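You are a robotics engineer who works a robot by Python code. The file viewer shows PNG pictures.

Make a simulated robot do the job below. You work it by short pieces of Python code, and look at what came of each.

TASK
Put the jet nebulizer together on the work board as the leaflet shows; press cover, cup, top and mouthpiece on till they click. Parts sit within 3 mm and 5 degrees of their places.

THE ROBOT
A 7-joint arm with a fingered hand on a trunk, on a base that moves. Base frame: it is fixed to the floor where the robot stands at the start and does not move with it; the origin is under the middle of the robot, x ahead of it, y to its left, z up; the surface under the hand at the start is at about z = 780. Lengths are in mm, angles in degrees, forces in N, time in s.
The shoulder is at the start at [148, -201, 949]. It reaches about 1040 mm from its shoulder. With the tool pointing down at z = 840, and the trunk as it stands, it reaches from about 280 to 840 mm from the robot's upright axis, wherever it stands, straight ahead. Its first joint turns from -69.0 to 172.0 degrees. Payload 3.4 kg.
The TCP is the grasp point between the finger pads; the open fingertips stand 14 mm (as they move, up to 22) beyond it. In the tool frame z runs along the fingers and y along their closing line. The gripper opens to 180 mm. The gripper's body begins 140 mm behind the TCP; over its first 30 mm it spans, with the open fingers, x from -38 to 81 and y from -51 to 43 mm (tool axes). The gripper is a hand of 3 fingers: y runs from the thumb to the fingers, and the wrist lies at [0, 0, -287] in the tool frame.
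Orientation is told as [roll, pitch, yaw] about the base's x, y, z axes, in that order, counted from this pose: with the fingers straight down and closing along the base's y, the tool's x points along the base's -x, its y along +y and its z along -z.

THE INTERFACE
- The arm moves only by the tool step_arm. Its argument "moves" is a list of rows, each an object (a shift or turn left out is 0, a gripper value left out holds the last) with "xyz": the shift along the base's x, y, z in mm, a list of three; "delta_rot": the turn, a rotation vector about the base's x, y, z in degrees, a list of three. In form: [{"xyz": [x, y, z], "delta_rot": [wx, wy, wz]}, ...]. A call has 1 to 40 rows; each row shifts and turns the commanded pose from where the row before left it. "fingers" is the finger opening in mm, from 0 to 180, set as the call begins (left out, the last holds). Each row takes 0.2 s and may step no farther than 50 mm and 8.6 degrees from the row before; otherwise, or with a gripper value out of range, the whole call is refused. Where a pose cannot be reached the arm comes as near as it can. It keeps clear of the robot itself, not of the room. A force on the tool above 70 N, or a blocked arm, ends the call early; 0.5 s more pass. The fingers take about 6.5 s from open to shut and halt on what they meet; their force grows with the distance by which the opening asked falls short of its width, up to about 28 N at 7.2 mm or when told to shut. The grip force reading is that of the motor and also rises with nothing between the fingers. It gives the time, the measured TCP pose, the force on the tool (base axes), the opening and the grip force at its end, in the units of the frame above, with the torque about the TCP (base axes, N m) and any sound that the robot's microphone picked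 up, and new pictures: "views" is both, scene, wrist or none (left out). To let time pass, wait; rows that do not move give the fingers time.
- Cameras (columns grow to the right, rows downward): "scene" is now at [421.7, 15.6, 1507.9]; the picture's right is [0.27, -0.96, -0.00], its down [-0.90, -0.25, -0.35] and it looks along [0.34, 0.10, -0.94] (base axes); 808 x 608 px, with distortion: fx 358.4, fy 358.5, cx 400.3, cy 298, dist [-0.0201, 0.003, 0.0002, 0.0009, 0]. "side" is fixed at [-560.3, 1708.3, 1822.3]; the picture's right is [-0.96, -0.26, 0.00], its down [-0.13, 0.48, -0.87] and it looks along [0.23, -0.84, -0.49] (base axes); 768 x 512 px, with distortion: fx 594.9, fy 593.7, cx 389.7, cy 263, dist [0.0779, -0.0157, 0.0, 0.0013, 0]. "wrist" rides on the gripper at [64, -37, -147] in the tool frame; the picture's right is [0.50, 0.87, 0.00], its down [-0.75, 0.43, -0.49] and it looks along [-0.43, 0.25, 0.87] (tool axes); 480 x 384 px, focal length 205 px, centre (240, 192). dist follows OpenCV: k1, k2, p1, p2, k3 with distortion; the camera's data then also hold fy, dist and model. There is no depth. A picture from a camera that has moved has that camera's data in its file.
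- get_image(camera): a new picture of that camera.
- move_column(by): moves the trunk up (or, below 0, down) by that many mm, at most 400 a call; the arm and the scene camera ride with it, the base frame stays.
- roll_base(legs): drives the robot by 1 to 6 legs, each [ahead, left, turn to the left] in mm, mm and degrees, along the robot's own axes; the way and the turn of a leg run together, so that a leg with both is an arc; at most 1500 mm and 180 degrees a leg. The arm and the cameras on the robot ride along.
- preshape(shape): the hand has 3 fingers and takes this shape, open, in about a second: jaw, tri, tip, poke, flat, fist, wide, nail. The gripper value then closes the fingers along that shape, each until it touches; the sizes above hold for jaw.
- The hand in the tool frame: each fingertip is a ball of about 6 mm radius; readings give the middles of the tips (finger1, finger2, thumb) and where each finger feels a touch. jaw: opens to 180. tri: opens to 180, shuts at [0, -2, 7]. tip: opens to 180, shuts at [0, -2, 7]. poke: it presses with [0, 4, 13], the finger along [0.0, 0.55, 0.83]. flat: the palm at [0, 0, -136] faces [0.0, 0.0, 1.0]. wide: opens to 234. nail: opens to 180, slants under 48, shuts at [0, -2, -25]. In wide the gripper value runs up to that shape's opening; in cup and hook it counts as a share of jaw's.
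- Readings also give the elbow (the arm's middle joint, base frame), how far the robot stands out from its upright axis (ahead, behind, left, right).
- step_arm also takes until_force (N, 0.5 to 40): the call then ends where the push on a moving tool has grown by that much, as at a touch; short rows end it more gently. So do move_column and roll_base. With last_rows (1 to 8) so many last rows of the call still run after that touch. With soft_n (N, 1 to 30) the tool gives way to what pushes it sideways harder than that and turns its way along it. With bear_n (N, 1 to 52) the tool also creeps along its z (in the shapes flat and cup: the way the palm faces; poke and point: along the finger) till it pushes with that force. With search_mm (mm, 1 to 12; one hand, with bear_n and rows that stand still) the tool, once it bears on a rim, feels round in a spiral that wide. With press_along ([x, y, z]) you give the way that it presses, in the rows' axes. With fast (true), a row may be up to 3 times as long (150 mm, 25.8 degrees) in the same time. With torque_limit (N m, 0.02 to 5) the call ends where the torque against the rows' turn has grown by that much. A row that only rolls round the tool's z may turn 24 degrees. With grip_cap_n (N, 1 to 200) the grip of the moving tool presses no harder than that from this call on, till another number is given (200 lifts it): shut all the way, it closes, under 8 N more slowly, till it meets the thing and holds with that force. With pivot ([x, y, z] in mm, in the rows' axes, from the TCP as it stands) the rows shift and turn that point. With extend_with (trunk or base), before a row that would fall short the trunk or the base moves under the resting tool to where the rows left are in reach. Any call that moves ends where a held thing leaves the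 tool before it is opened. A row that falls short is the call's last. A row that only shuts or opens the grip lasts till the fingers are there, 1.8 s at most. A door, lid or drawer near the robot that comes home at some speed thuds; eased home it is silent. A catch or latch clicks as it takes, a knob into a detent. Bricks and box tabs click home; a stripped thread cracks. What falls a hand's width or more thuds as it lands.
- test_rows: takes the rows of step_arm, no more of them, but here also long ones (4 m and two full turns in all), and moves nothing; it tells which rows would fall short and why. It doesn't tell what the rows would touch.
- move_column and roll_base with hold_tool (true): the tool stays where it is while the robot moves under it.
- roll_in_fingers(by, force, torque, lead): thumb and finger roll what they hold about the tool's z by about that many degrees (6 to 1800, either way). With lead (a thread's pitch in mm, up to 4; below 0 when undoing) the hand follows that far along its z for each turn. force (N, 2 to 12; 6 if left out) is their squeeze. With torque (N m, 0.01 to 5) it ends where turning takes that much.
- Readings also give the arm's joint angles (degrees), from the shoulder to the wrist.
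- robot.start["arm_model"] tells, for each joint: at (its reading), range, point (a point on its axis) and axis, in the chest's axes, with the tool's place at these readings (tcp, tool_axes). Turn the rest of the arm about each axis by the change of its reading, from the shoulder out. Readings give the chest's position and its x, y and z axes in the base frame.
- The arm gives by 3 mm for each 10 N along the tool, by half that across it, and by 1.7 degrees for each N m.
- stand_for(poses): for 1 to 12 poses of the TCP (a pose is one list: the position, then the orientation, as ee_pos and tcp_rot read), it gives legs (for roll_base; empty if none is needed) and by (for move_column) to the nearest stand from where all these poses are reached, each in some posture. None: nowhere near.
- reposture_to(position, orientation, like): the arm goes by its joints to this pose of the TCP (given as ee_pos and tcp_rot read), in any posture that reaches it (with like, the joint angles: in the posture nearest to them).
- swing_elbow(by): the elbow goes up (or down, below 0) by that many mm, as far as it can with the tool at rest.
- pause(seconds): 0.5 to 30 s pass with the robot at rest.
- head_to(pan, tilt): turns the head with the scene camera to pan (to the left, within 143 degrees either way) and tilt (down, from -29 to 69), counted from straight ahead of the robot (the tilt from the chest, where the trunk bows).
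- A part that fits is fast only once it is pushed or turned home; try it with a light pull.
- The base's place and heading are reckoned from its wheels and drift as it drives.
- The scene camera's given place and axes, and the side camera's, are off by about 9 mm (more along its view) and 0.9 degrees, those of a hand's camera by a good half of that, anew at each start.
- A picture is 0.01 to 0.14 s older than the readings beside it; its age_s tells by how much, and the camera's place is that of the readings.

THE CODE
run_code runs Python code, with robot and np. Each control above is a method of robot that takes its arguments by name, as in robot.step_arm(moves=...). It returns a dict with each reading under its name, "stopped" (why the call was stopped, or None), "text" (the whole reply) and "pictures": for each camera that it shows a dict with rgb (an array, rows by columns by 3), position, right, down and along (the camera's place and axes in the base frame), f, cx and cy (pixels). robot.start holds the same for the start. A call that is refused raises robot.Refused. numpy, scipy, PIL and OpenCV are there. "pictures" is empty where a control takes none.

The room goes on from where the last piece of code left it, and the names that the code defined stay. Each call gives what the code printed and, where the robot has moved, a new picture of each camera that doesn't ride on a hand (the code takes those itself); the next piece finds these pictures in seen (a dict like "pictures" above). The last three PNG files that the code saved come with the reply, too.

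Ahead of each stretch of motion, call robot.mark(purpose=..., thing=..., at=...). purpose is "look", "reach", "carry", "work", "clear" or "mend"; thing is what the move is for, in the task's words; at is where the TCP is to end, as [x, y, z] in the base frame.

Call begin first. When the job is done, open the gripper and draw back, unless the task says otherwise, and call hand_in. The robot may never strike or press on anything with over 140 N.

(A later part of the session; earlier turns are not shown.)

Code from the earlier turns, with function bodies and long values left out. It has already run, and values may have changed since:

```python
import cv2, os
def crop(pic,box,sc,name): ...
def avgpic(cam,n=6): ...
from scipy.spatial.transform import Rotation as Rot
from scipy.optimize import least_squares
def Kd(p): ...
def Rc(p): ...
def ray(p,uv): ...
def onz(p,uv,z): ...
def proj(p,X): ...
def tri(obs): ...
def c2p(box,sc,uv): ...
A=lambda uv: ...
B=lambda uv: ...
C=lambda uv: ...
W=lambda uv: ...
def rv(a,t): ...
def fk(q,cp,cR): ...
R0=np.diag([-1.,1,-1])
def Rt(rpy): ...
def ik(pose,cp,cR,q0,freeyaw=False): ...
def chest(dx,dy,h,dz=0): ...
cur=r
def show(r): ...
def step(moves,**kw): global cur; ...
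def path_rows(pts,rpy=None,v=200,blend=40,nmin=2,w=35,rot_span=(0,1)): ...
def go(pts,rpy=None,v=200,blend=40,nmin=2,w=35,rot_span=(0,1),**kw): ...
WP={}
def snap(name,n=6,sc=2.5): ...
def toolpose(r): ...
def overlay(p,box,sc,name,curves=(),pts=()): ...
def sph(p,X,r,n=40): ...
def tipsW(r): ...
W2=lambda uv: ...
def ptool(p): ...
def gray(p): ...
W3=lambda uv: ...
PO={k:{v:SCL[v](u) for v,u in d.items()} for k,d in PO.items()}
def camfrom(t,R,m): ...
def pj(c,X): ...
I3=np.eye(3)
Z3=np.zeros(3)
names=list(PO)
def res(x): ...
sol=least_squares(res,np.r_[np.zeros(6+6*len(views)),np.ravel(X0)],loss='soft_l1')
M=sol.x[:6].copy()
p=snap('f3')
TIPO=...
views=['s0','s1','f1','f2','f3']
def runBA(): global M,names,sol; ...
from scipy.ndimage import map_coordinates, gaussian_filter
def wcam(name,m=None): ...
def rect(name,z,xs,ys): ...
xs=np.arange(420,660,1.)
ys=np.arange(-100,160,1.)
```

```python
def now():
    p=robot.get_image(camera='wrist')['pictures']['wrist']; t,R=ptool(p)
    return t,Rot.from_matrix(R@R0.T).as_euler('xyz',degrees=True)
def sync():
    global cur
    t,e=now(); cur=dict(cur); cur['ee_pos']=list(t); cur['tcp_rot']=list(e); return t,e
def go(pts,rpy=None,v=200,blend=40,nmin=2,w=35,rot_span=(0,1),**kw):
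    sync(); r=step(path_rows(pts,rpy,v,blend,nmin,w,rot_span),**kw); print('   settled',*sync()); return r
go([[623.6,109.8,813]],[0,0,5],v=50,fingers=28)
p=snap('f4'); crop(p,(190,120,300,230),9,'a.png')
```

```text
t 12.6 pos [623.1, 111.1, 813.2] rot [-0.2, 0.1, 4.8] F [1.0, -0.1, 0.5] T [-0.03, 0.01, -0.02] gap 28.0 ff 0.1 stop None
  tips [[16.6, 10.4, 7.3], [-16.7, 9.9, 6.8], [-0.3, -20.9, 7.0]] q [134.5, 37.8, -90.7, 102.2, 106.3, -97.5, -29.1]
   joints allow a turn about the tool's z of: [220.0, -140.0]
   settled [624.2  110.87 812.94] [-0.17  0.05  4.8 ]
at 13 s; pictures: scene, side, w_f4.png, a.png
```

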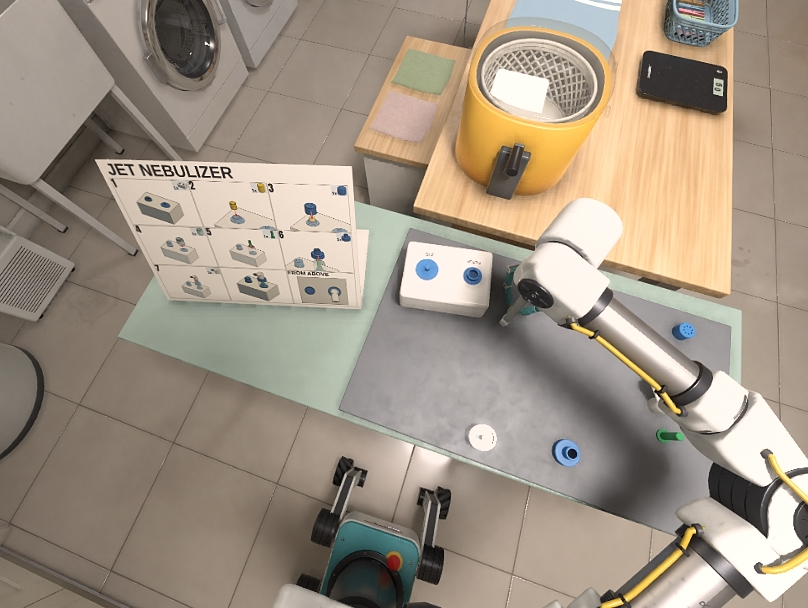

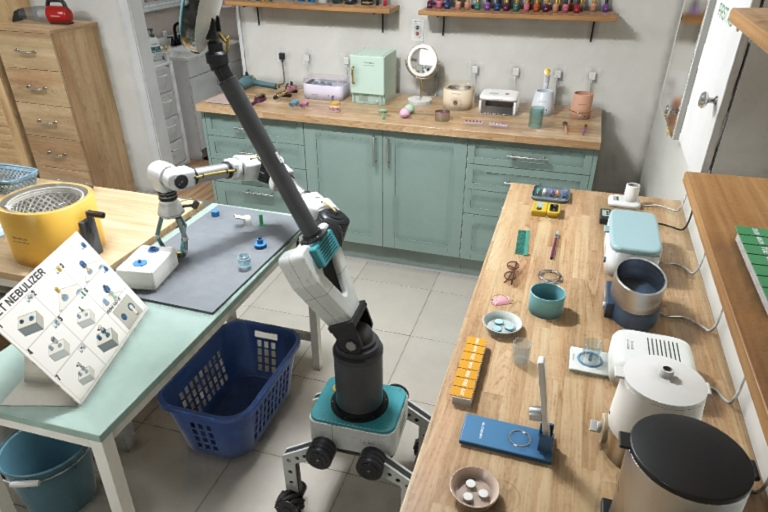

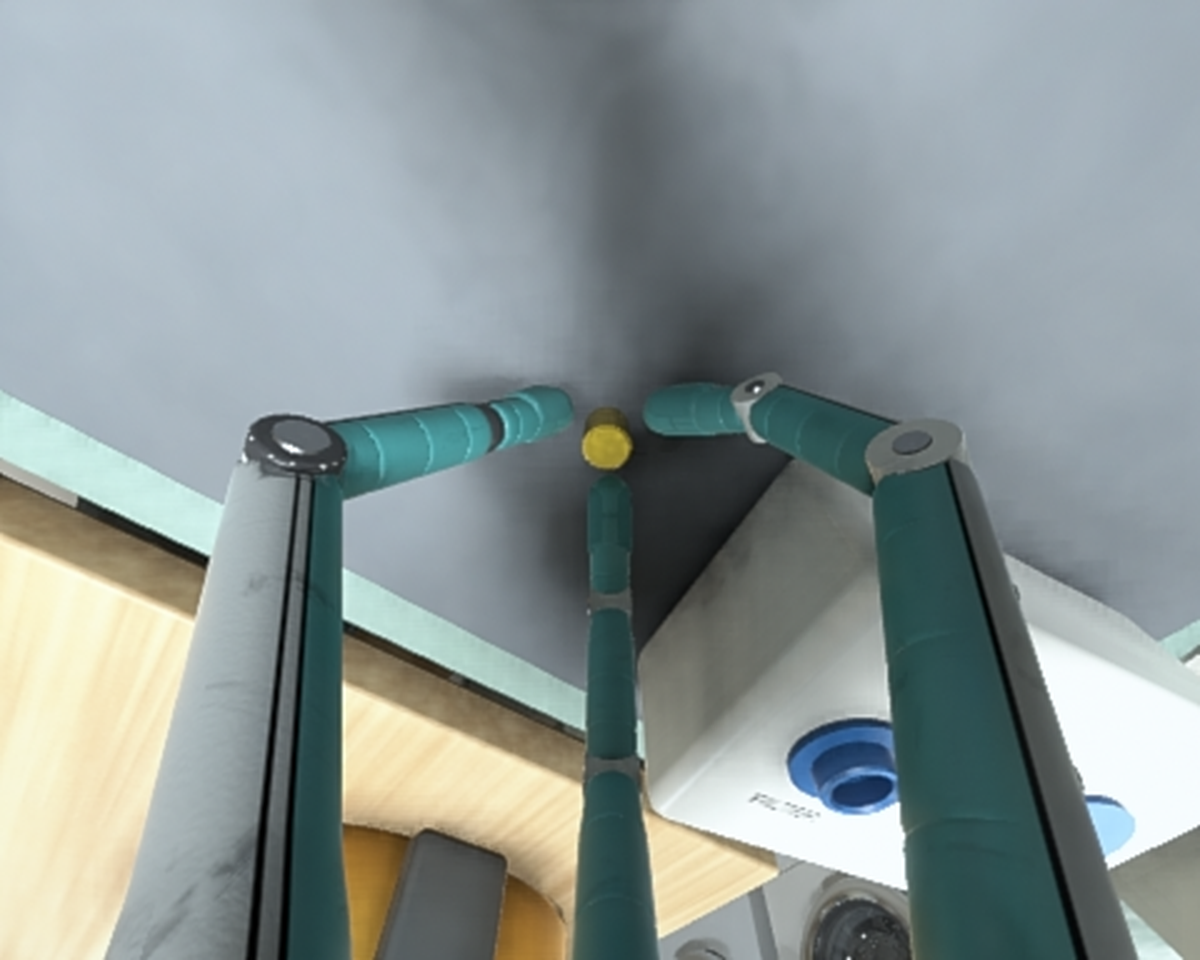

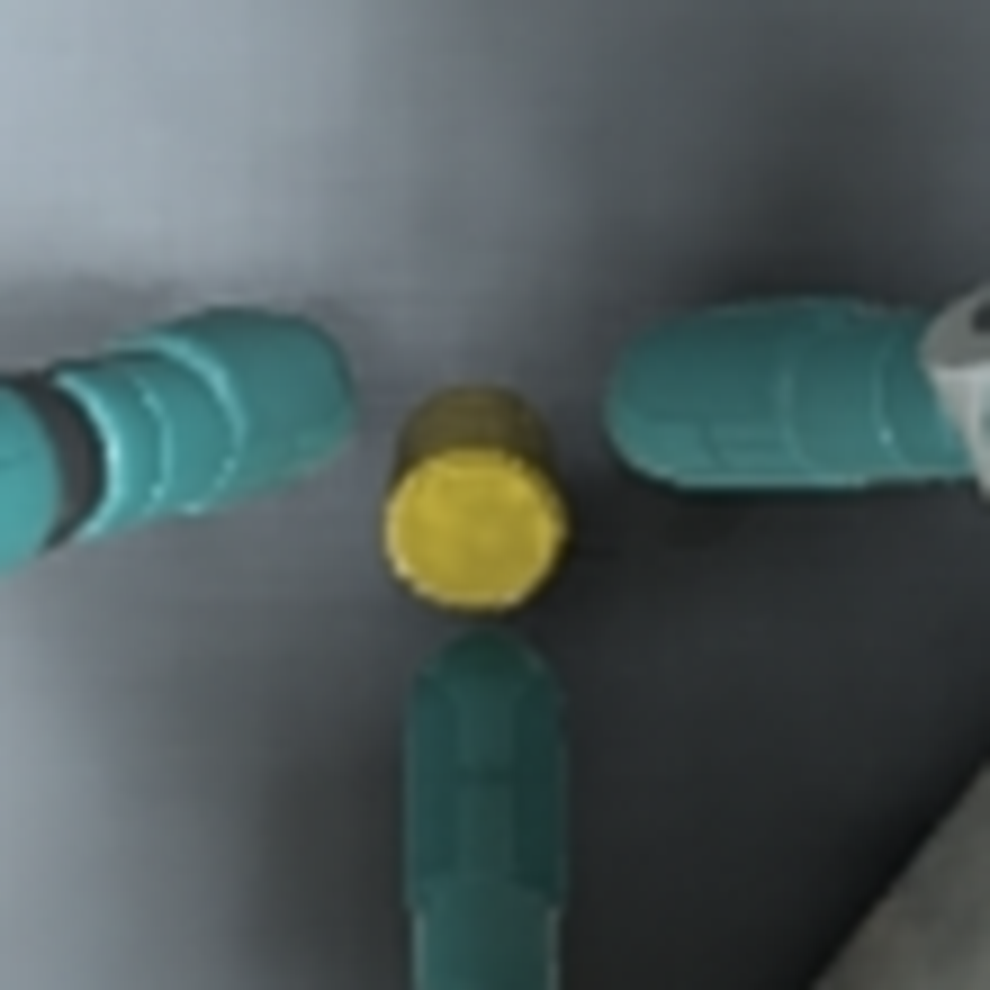

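```python
PO['filter']['f4']=c2p((190,120),9,(475,528)); PO['h1']['f4']=W2((417,828)); PO['h2']['f4']=W2((507,856))
views=['s0','s1','f1','f2','f3','f4']; TP={v:ptool(WP[v]) for v in views}
runBA()
crop(WP['f4'],(290,275,370,340),12,'a.png')
```

```text
[-1.55  0.41 -0.87 -0.55 -0.5   0.06] [0.59 0.9  0.83 0.27 0.18 0.15] 18.80529023291144
[[-3.25  0.84  0.01 -0.01 -0.02 -0.05]
 [ 0.11  0.06  0.07  0.   -0.01  0.02]
 [-0.01 -0.32  0.07 -0.01  0.01 -0.02]
 [ 0.2   0.13  0.11 -0.   -0.02  0.02]
 [ 0.11  0.01 -0.2  -0.    0.04 -0.03]
 [-0.46  0.07 -0.06  0.01 -0.01  0.03]]
filter [623.67 109.43 811.62] [1.08 0.68 2.52]
bNL [340.99 388.31 788.25] [1.43 1.77 3.88]
bFL [753.1  365.77 797.95] [4.06 1.96 3.82]
dot [542.13 514.85 828.03] [1.61 1.92 2.18]
l3 [635.11 509.39 984.81] [1.5  1.53 1.83]
l6 [592.57 499.94 904.35] [1.51 1.66 1.93]
t1 [ 16.38 666.69   0.33] [4.48 5.89 3.  ]
t2 [-415.21 1131.08   -0.23] [5.92 7.47 2.99]
h1 [892.94 163.79 802.86] [3.8  1.37 2.35]
h2 [888.46 219.22 805.  ] [3.19 1.56 2.26]
ring0 [698.37 190.54 867.67] [12.35  1.3  14.33]
txtF [677.3  201.85 869.94] [1.75 1.75 2.3 ]
txtR [672.73 226.42 870.29] [1.92 2.22 2.53]
[ 0.14  0.28  1.74 -0.4  -0.34  0.51 -0.22 -1.24  1.01  0.04  1.05 -0.3  -0.58  0.94 -0.42 -0.39 -0.5  -0.1 ]
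at 13 s; pictures: a.png
```

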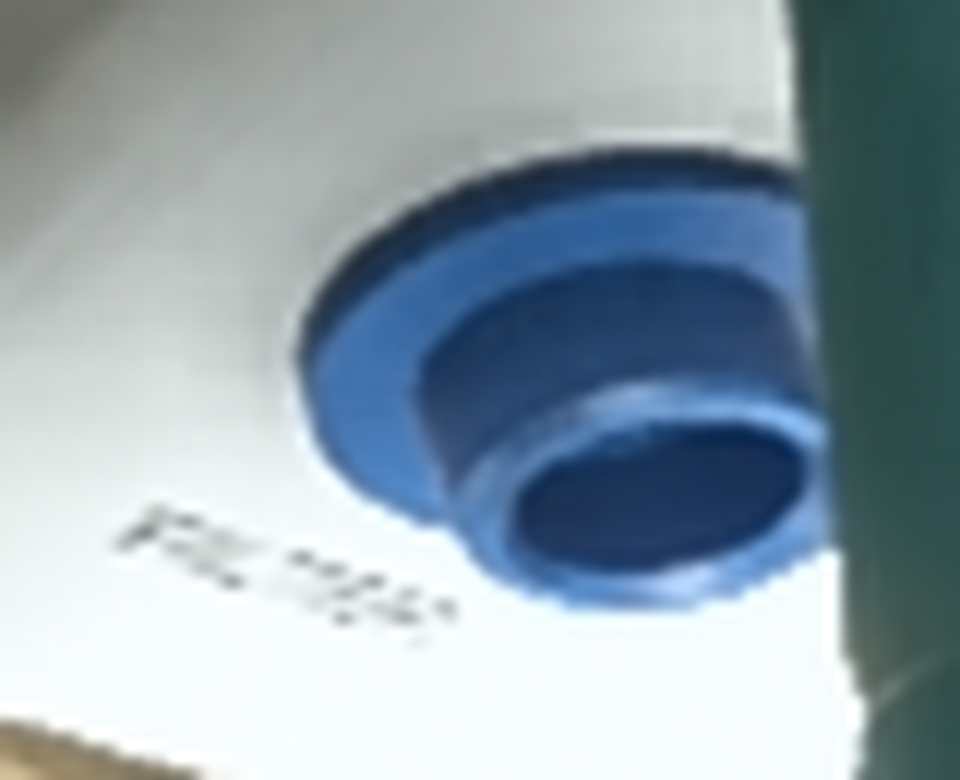

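```python
Z=[{'xyz':[0,0,0]}]
step([{'xyz':[-0.3,-0.8,0.3]}]+Z*5,fingers=0,grip_cap_n=6)
p=snap('f5'); crop(p,(190,120,300,230),9,'a.png'); print(now()); os.remove('w_f5.png')
```

```text
t 14.8 pos [622.8, 109.7, 813.6] rot [-0.2, 0.1, 4.8] F [-0.3, -0.3, -0.3] T [0.03, 0.0, 0.0] gap 14.1 ff 6.2 stop None
  tips [[9.9, 6.4, 5.8], [-10.7, 7.1, 6.7], [0.0, -10.8, 6.8]] q [134.7, 37.9, -91.5, 102.1, 106.5, -97.0, -29.4]
   mean force: [0.25, 0.18, 0.02] | touch: [[7.5, 4.6, 5.4], [-7.6, 4.8, 6.8], [-1.3, -6.4, 7.1]] | joints allow a turn about the tool's z of: [220.0, -140.0]
(array([622.58, 108.85, 814.  ]), array([-0.31,  0.1 ,  4.84]))
at 15 s; pictures: scene, side, a.png
```

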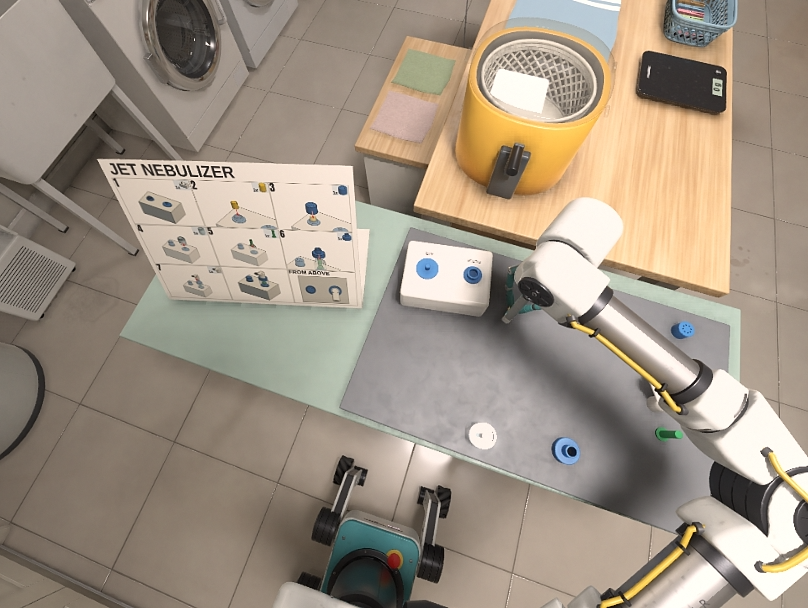

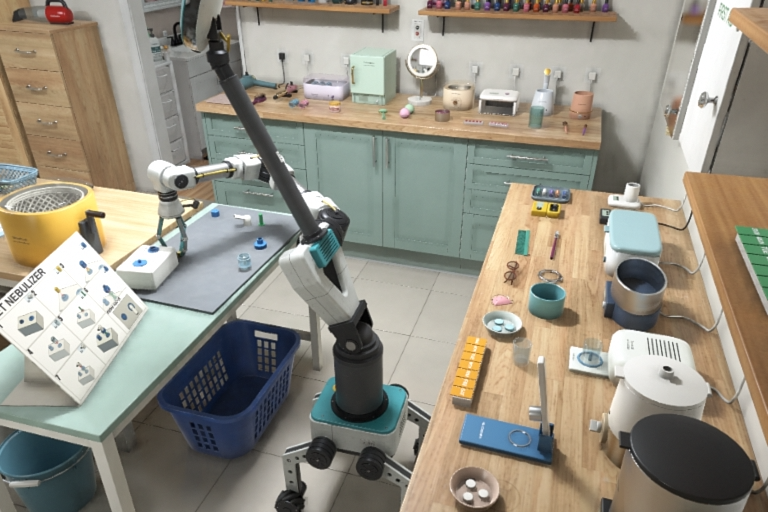

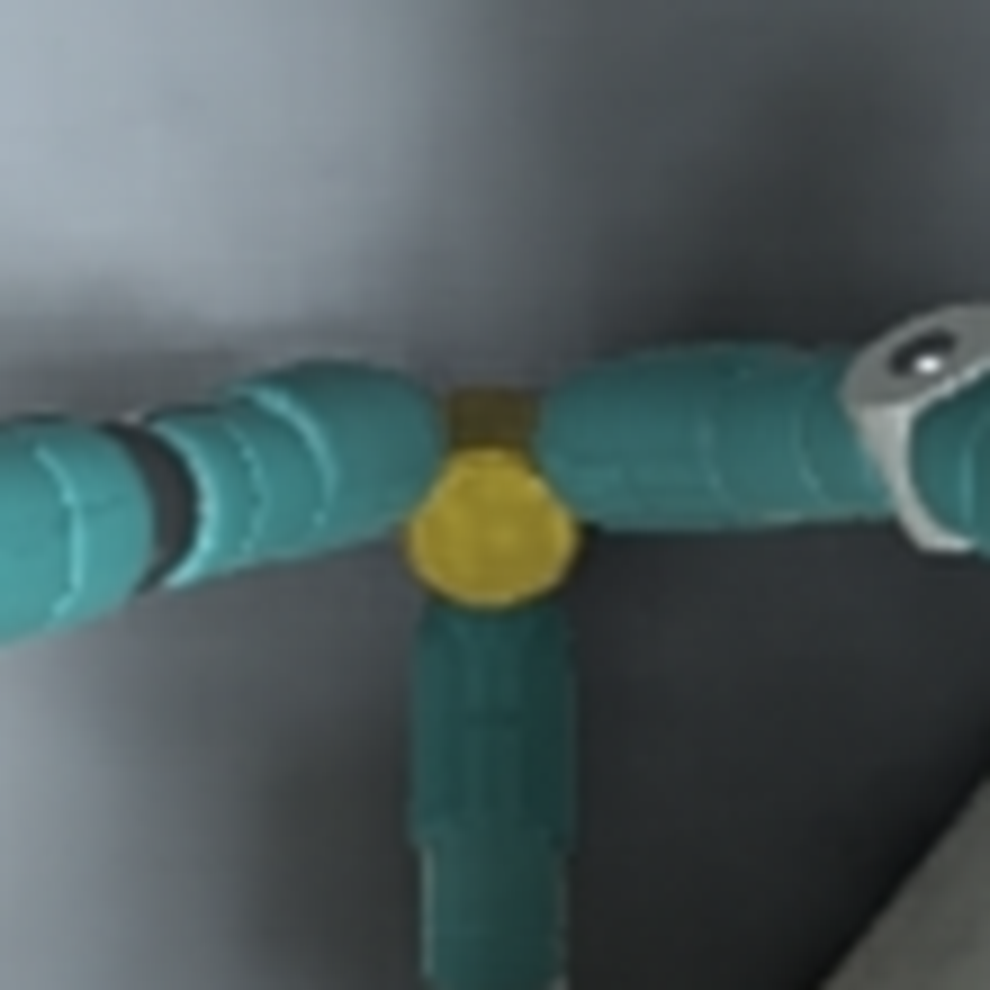

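```python
def cray(c,uv):
    uv=np.atleast_2d(uv); d=np.c_[(uv-[240,192])/205.2,np.ones(len(uv))]@c[1].T; return d
def conz(c,uv,z):
    d=cray(c,uv); return c[0]+d*((z-c[0][2])/d[:,2])[:,None]
ct=camfrom(Z3,I3,M)
for z in (0,2,4,6): print(z,conz(ct,c2p((190,120),9,(493,528)),z))
def circ(x,y,z,r,th): return np.c_[x+r*np.cos(th),y+r*np.sin(th),np.full(len(th),z)]
def cres(c,uv,x,y,z,r):
    P=conz(c,uv,z); th=np.arctan2(P[:,1]-y,P[:,0]-x)
    a=pj(c,circ(x,y,z,r,th)); b=pj(c,circ(x,y,z,r,th+.01)); t=b-a; t/=np.linalg.norm(t,axis=1)[:,None]
    e=np.atleast_2d(uv)-a; return e[:,0]*t[:,1]-e[:,1]*t[:,0]
def clicks(box,sc,L): return np.array([c2p(box,sc,u) for u in L])
CO=[ # view, circle, points
('f3','r_in',clicks((285,235),14,[(452,520),(480,560),(560,577),(640,560),(700,520),(732,460),(710,412),(640,388),(560,408),(490,450)])),
('f3','r_out',clicks((285,235),14,[(403,505),(440,432),(520,378),(620,352),(700,358),(765,398),(785,480),(720,560),(640,607),(560,618),(480,602)])),
('f3','r_base',clicks((285,235),14,[(365,415),(400,345),(480,287),(580,265),(660,277),(715,310)])),
('f3','d_top',clicks((285,235),14,[(270,400),(320,305),(400,240),(500,197),(600,180),(700,188),(848,350),(825,425),(290,490),(360,552)])),
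('f3','d_bot',clicks((285,235),14,[(254,380),(300,295),(390,222),(500,172),(600,154),(700,165),(780,210)])),
('f4','r_in',clicks((290,275),12,[(514,520),(550,558),(630,573),(720,556),(785,515),(807,468),(770,432),(700,421),(620,438),(550,470)])),
('f4','r_out',clicks((290,275),12,[(450,500),(500,440),(590,395),(700,377),(790,392),(780,577),(700,605),(620,610),(530,592),(470,550)])),
('f4','r_base',clicks((290,275),12,[(418,385),(460,325),(550,275),(650,258),(730,268),(780,298)])),
('f4','d_top',clicks((290,275),12,[(318,385),(360,310),(450,245),(560,203),(680,188),(780,198),(335,460),(400,512)])),
('f4','d_bot',clicks((290,275),12,[(298,360),(340,280),(430,210),(550,162),(670,146),(780,160)])),
('f2','d_top',clicks((310,140),8,[(150,400),(200,435),(260,445),(320,430)])),
('f2','d_bot',clicks((310,140),8,[(113,330),(120,295)])),
('f2','a_top',clicks((310,140),8,[(850,310),(900,205),(1000,120),(1130,75),(1230,105),(1271,180),(1240,275),(1160,360),(1060,415),(970,428),(880,395)])),
('f2','p_base',clicks((310,140),8,[(1008,280),(1030,245),(1085,222)])),
('f2','p_top',clicks((310,140),8,[(1085,320),(1110,280),(1160,261),(1190,280),(1120,343)])),
]
G=dict(rx=648,ry=213,rz=880,rin=9,rout=12,dz=872,dr=18,cz=870,ax=630,ay=300,ar=22,pr=4.5,pz=882)
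CD={'r_in':('rx','ry','rz','rin'),'r_out':('rx','ry','rz','rout'),'r_base':('rx','ry','dz','rout'),'d_top':('rx','ry','dz','dr'),'d_bot':('rx','ry','cz','dr'),
'a_top':('ax','ay','dz','ar'),'a_bot':('ax','ay','cz','ar'),'p_base':('ax','ay','dz','pr'),'p_top':('ax','ay','pz','pr')}
GPR={}
def runBA2(verbose=True):
    global sol,M,G,DV
    vs=sorted(set([v for d in PO.values() for v in d]+[c[0] for c in CO])); TPs={v:ptool(WP[v]) for v in vs}
    nm=list(PO); X0=[tri([(WP[v],u) for v,u in PO[k].items()])[0] for k in nm]; n=6+6*len(vs); n2=n+3*len(nm); gk=list(G); g0=np.array([G[k] for k in gk],float)
    def f(x):
        m=x[:6]; r=[m/[3,3,4,.4,.4,.4]]; cams={}
        for v,d in zip(vs,x[6:n].reshape(-1,6)):
            t,R=TPs[v]; cams[v]=camfrom(t+d[:3],Rot.from_rotvec(d[3:],degrees=True).as_matrix()@R,m)
            r.append(d/([6,6,.7,.08,.08,.5] if v=='s0' else [.5,.5,.5,.08,.08,.08]))
        for k,Xk in zip(nm,x[n:n2].reshape(-1,3)):
            for v,u in PO[k].items(): r.append((pj(cams[v],Xk)[0]-u)/.5)
            if k in('t1','t2'): r.append([Xk[2]/3])
        c=camfrom(Z3,I3,m)
        for Xt,u,sg in TIPO: r.append((pj(c,Xt)[0]-u)/sg)
        g=dict(zip(gk,x[n2:])); r.append((x[n2:]-g0)/30)
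        for k,(a,sg) in GPR.items(): r.append([(g[k]-a)/sg])
        for v,cn,uv in CO: r.append(cres(cams[v],uv,*[g[k] for k in CD[cn]])/.5)
        return np.concatenate(r)
    sol=least_squares(f,np.r_[M,np.zeros(n-6),np.ravel(X0),g0],loss='soft_l1',max_nfev=25,x_scale='jac')
    sd=np.sqrt(np.diag(np.linalg.inv(sol.jac.T@sol.jac)))
    M=sol.x[:6].copy(); G=dict(zip(gk,sol.x[n2:])); DV=dict(zip(vs,sol.x[6:n].reshape(-1,6)))
    print('M',M,sd[:6],'cost',sol.cost); print({v:list(d[:3].round(1)) for v,d in DV.items()} if verbose else '')
    print('filter',sol.x[n:n+3]); print({k:'%.1f±%.1f'%(G[k],e) for k,e in zip(gk,sd[n2:])})
np.set_printoptions(legacy='1.25') if np.__version__>='2' else None
runBA2()
```

```text
0 [[ 1.28 -0.25  0.  ]]
2 [[0.44 0.26 2.  ]]
4 [[-0.4   0.78  4.  ]]
6 [[-1.23  1.29  6.  ]]
M [-1.31  1.14 -0.64 -0.32 -0.58 -0.03] [0.55 0.77 0.87 0.23 0.17 0.14] cost 41.79429650119214
{'f1': [0.0, -0.2, 0.1], 'f2': [0.4, -0.0, 0.1], 'f3': [-0.0, 0.1, -0.0], 'f4': [-0.7, 0.0, -0.2], 's0': [-2.7, 1.2, 0.1], 's1': [0.1, 0.1, 0.0]}
filter [623.19 109.18 812.61]
{'rx': '643.1±0.8', 'ry': '209.9±1.0', 'rz': '879.0±1.2', 'rin': '8.0±0.2', 'rout': '11.6±0.2', 'dz': '871.9±1.2', 'dr': '17.8±0.2', 'cz': '869.4±1.2', 'ax': '631.6±0.9', 'ay': '296.8±1.6', 'ar': '21.8±0.3', 'pr': '5.0±0.2', 'pz': '882.4±1.2'}
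at 15 s; pictures: none, as the robot has not moved
```

```python
robot.mark(purpose='carry',thing='filter',at=[643,209,891])
go([[623,109,918],[642.9,209.1,918],[642.9,209.1,904]],[0,0,5],v=110,blend=30)
p=snap('f6'); crop(p,(200,130,290,215),12,'a.png')
```

```text
t 17.6 pos [643.6, 209.0, 903.8] rot [0.0, -0.5, 5.2] F [0.0, 0.7, 0.3] T [-0.02, 0.0, 0.03] gap 13.7 ff 5.8 stop None
  tips [[9.9, 5.7, 7.2], [-10.7, 7.1, 6.7], [0.0, -10.8, 6.8]] q [140.4, 21.5, -87.5, 84.9, 111.5, -102.9, -28.6]
   touch: [[6.9, 3.9, 7.1], [-7.8, 5.7, 6.8], [-1.7, -8.4, 6.7]] | joints allow a turn about the tool's z of: [220.0, -140.0]
   settled [642.7  209.32 904.39] [ 0.01 -0.34  5.27]
at 18 s; pictures: scene, side, w_f6.png, a.png
```

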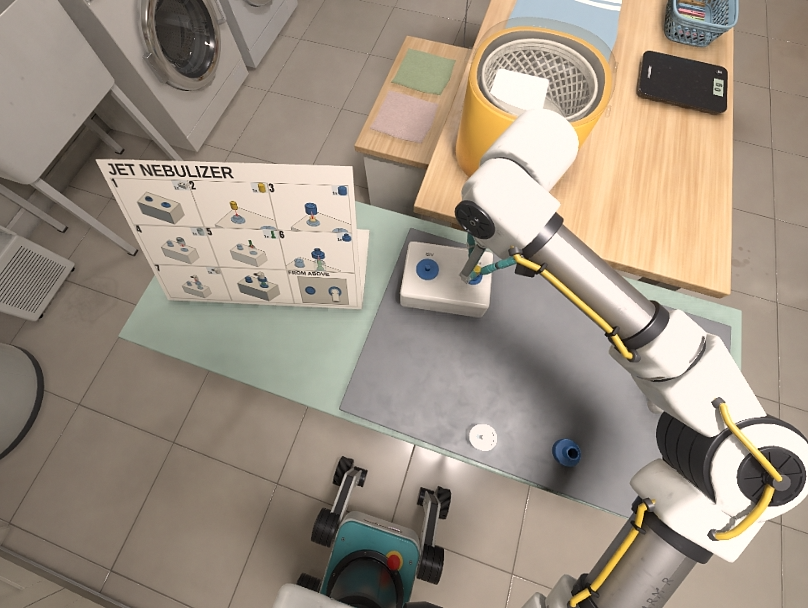

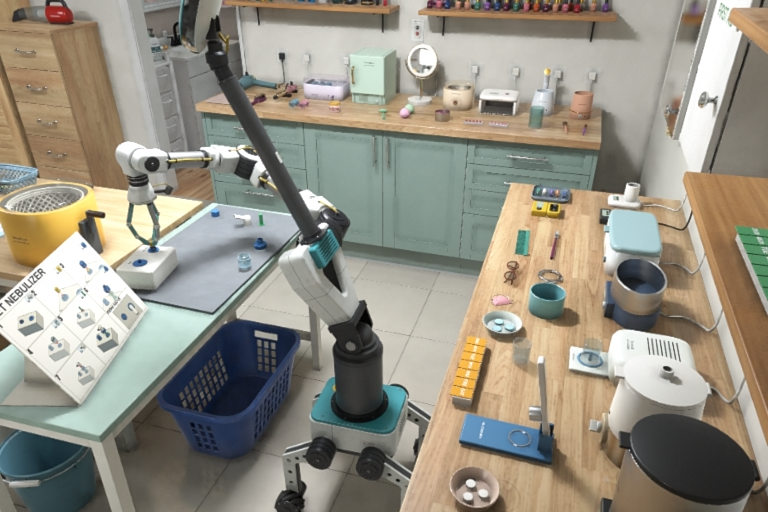

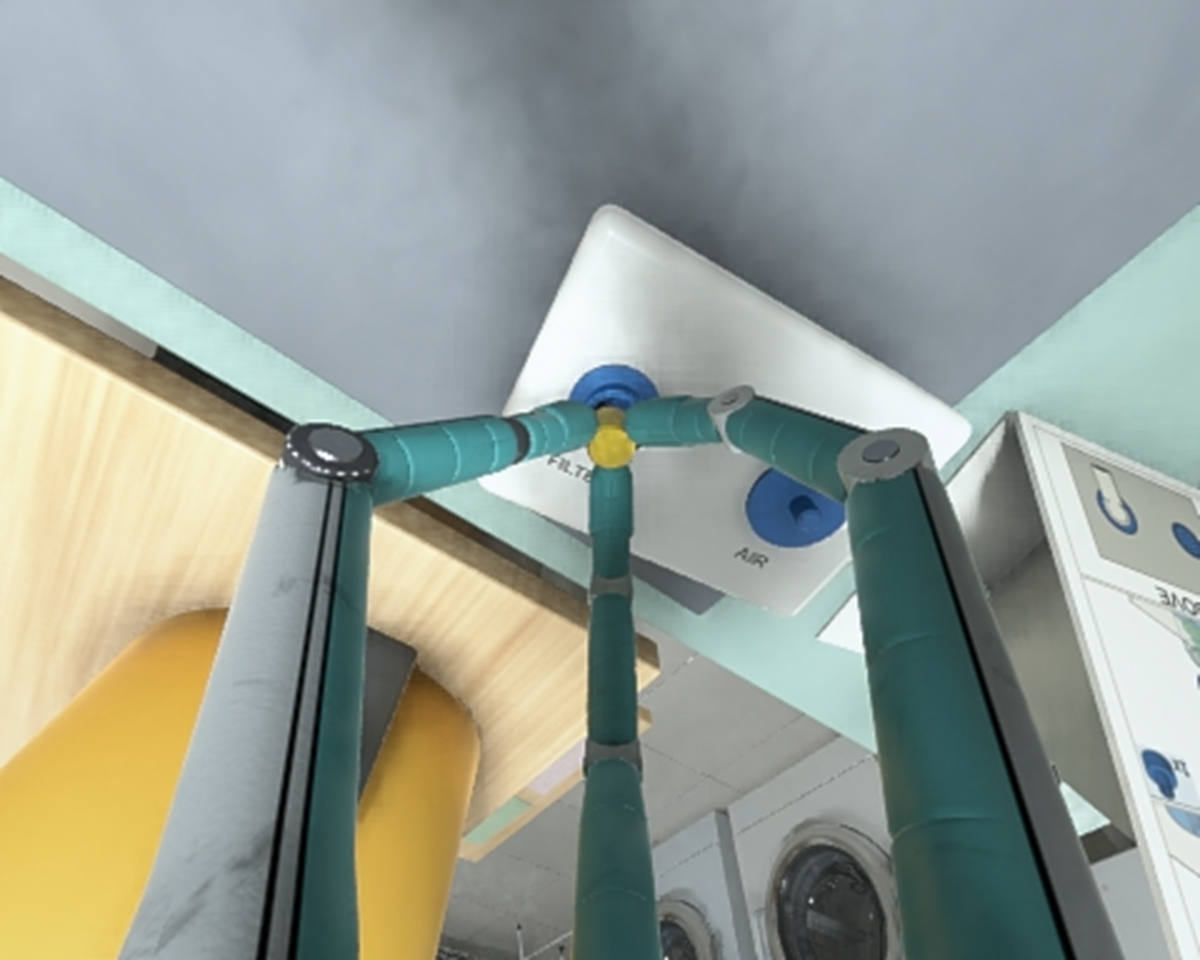

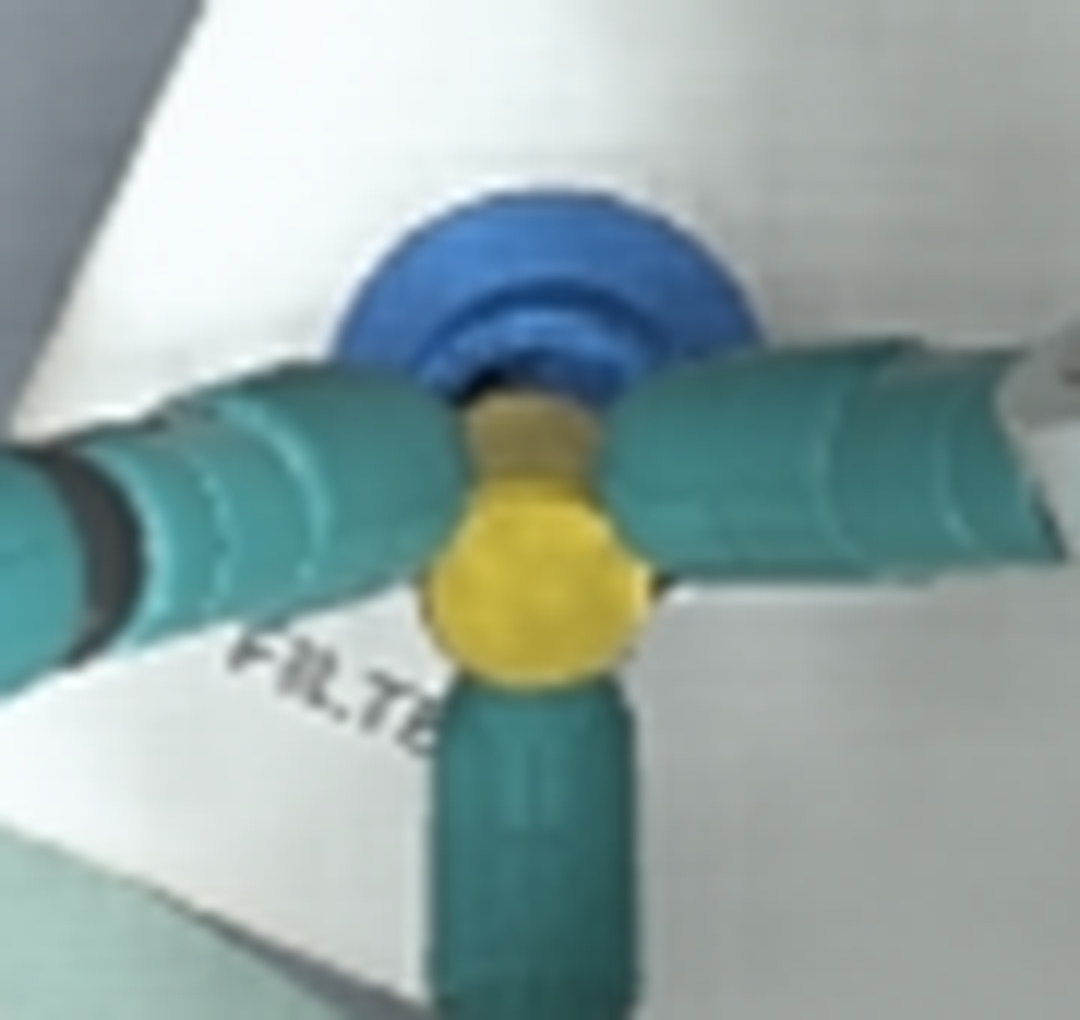

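```python
bx=(200,130)
CO+=[('f6','d_bot',clicks(bx,12,[(333,345),(370,280),(440,215),(550,186),(660,212),(730,275),(762,335)])),
('f6','r_base',clicks(bx,12,[(420,350),(470,300),(545,279),(620,297),(665,340)])),
('f6','r_out',clicks(bx,12,[(430,368),(480,325),(545,309),(610,327),(645,355)])),
('f6','r_in',clicks(bx,12,[(455,395),(490,365),(545,351),(595,368)]))]
PO['txtF']['f6']=c2p(bx,12,(232,668))
crop(WP['f6'],(285,175,355,235),14,'b.png')
runBA2()
ct=camfrom(Z3,I3,M)
th=np.linspace(0,2*np.pi,60,endpoint=False)
def vcam(v):
    t,R=ptool(WP[v]); d=DV.get(v,np.zeros(6)); t=t+d[:3]; R=Rot.from_rotvec(d[3:],degrees=True).as_matrix()@R; return camfrom(t,R,M),t,R
c,t,R=vcam('f6'); print('ring in tool',R.T@(np.array([G['rx'],G['ry'],G['rz']])-t))
top=clicks(bx,12,[(422,590),(450,655),(535,692),(620,660),(656,590),(535,480)]); bot=clicks(bx,12,[(468,408),(500,394),(535,391),(570,397),(598,415)])
for h in (14,15,16):
    f=lambda x:np.r_[cres(ct,top,x[0],x[1],x[2],x[3]),cres(ct,bot,x[4],x[5],x[2]+h,x[3]),(x[0]+.3)/1,(x[1]-.7)/1]
    print(h,least_squares(f,[0,.7,3,7.5,0,.7]).x)
overlay(WP['f6'],(200,130,360,230),8,'a.png',[pj(c,circ(*[G[k] for k in CD[n]],th)) for n in ['d_bot','r_in','r_out','a_top','p_top']])
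```

```text
M [-1.34  1.42 -0.77 -0.22 -0.57 -0.11] [0.54 0.73 0.88 0.21 0.16 0.14] cost 46.489173915573645
{'f1': [0.0, -0.2, 0.0], 'f2': [0.3, 0.2, 0.2], 'f3': [-0.2, 0.3, -0.1], 'f4': [-1.0, 0.0, -0.3], 'f6': [0.4, -0.4, 0.1], 's0': [-2.5, 1.4, 0.1], 's1': [0.1, 0.1, -0.0]}
filter [622.89 109.18 812.69]
{'rx': '642.9±0.7', 'ry': '210.3±0.8', 'rz': '878.6±1.1', 'rin': '8.1±0.2', 'rout': '11.5±0.1', 'dz': '871.5±1.1', 'dr': '17.9±0.2', 'cz': '869.0±1.2', 'ax': '631.3±0.8', 'ay': '297.5±1.3', 'ar': '21.9±0.2', 'pr': '5.0±0.2', 'pz': '882.1±1.1'}
ring in tool [ 0.18  1.43 25.82]
14 [-0.27  0.75  3.    7.97  0.14 -0.22]
15 [-0.27  0.75  3.    7.97 -0.19 -0.01]
16 [-0.27  0.75  3.    7.97 -0.53  0.19]
at 18 s; pictures: b.png, a.png
```

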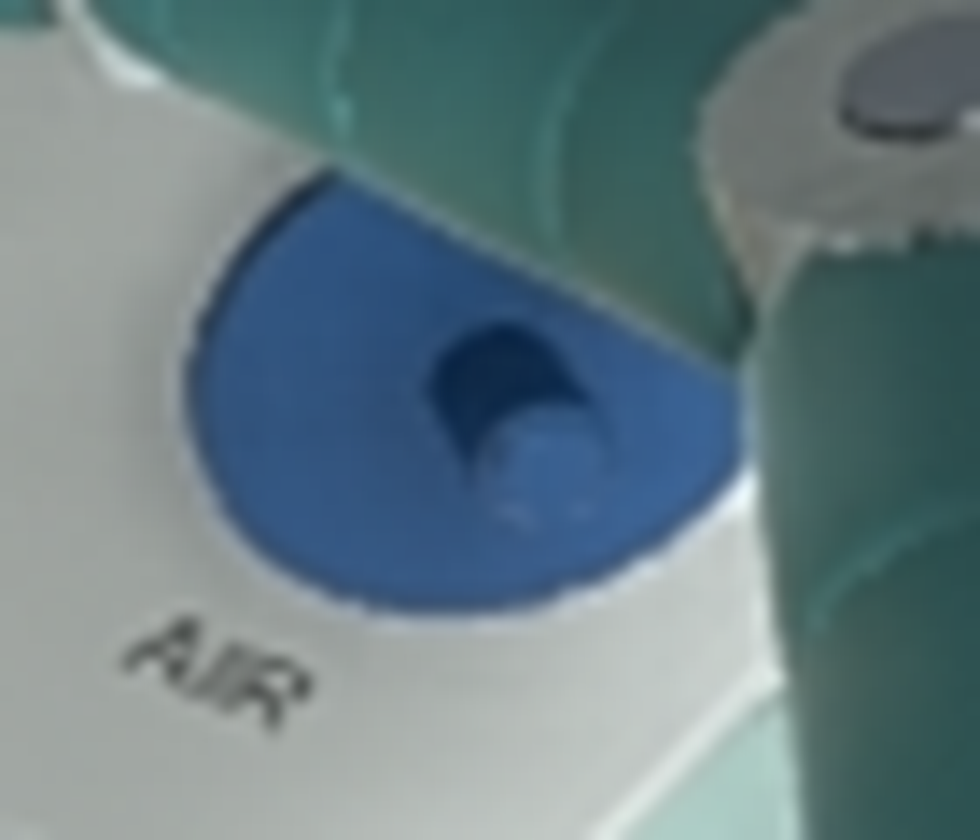

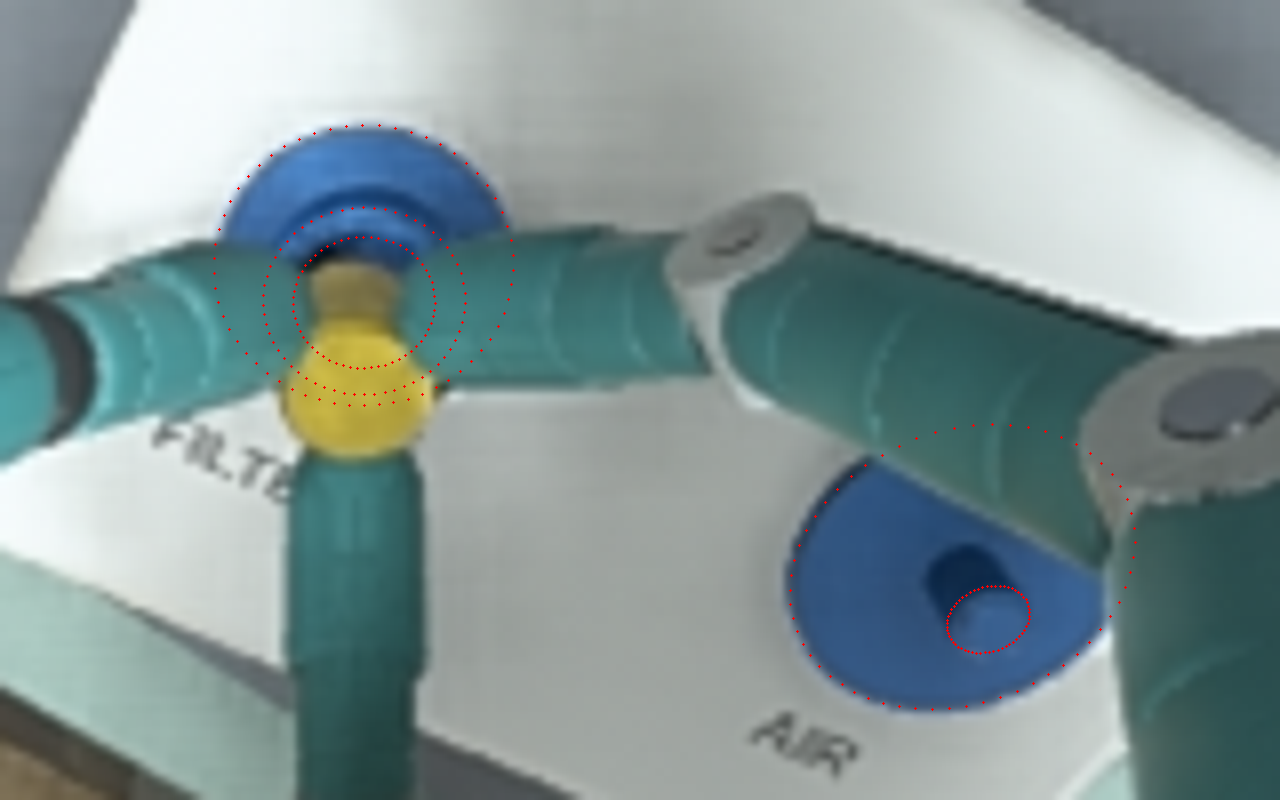

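```python
bb=(285,175)
CO+=[('f6','a_top',clicks(bb,14,[(225,520),(310,593),(430,618),(560,602),(670,548),(745,470),(230,295),(290,215)])),('f6','a_bot',clicks(bb,14,[(184,380),(215,285),(280,205)])),
('f6','p_base',clicks(bb,14,[(428,385),(455,340),(505,321),(545,338)])),('f6','p_top',clicks(bb,14,[(472,470),(500,420),(555,399),(600,420),(613,460)]))]
def rel(d,n=4,**kw):
    d=np.array(d,float); r=step([{'xyz':[float(x) for x in d/n]}]*n,**kw); print('   settled',*sync()); return r
rel([-0.6,0.85,-5.5],4)
p=snap('f7'); os.remove('w_f7.png'); c,t,R=vcam('f7')
crop(p,(200,130,290,215),12,'a.png')
overlay(p,(200,130,290,215),12,'b.png',[pj(c,circ(*[G[k] for k in CD[n]],th)) for n in ['d_bot','r_in','r_out']])
```

```text
t 18.6 pos [644.0, 212.2, 898.9] rot [0.1, -0.3, 5.2] F [0.2, -0.2, 0.2] T [0.0, 0.01, 0.02] gap 13.7 ff 5.5 stop None
  tips [[9.9, 5.7, 7.2], [-10.7, 7.1, 6.7], [0.0, -10.8, 6.8]] q [140.0, 21.5, -87.6, 85.4, 111.2, -102.4, -28.3]
   touch: [[6.6, 4.6, 6.8], [-7.9, 4.6, 6.2], [-1.2, -6.9, 7.2]] | joints allow a turn about the tool's z of: [220.0, -140.0]
   settled [644.78 211.48 897.76] [ 0.08 -0.36  5.34]
at 19 s; pictures: scene, side, a.png, b.png
```

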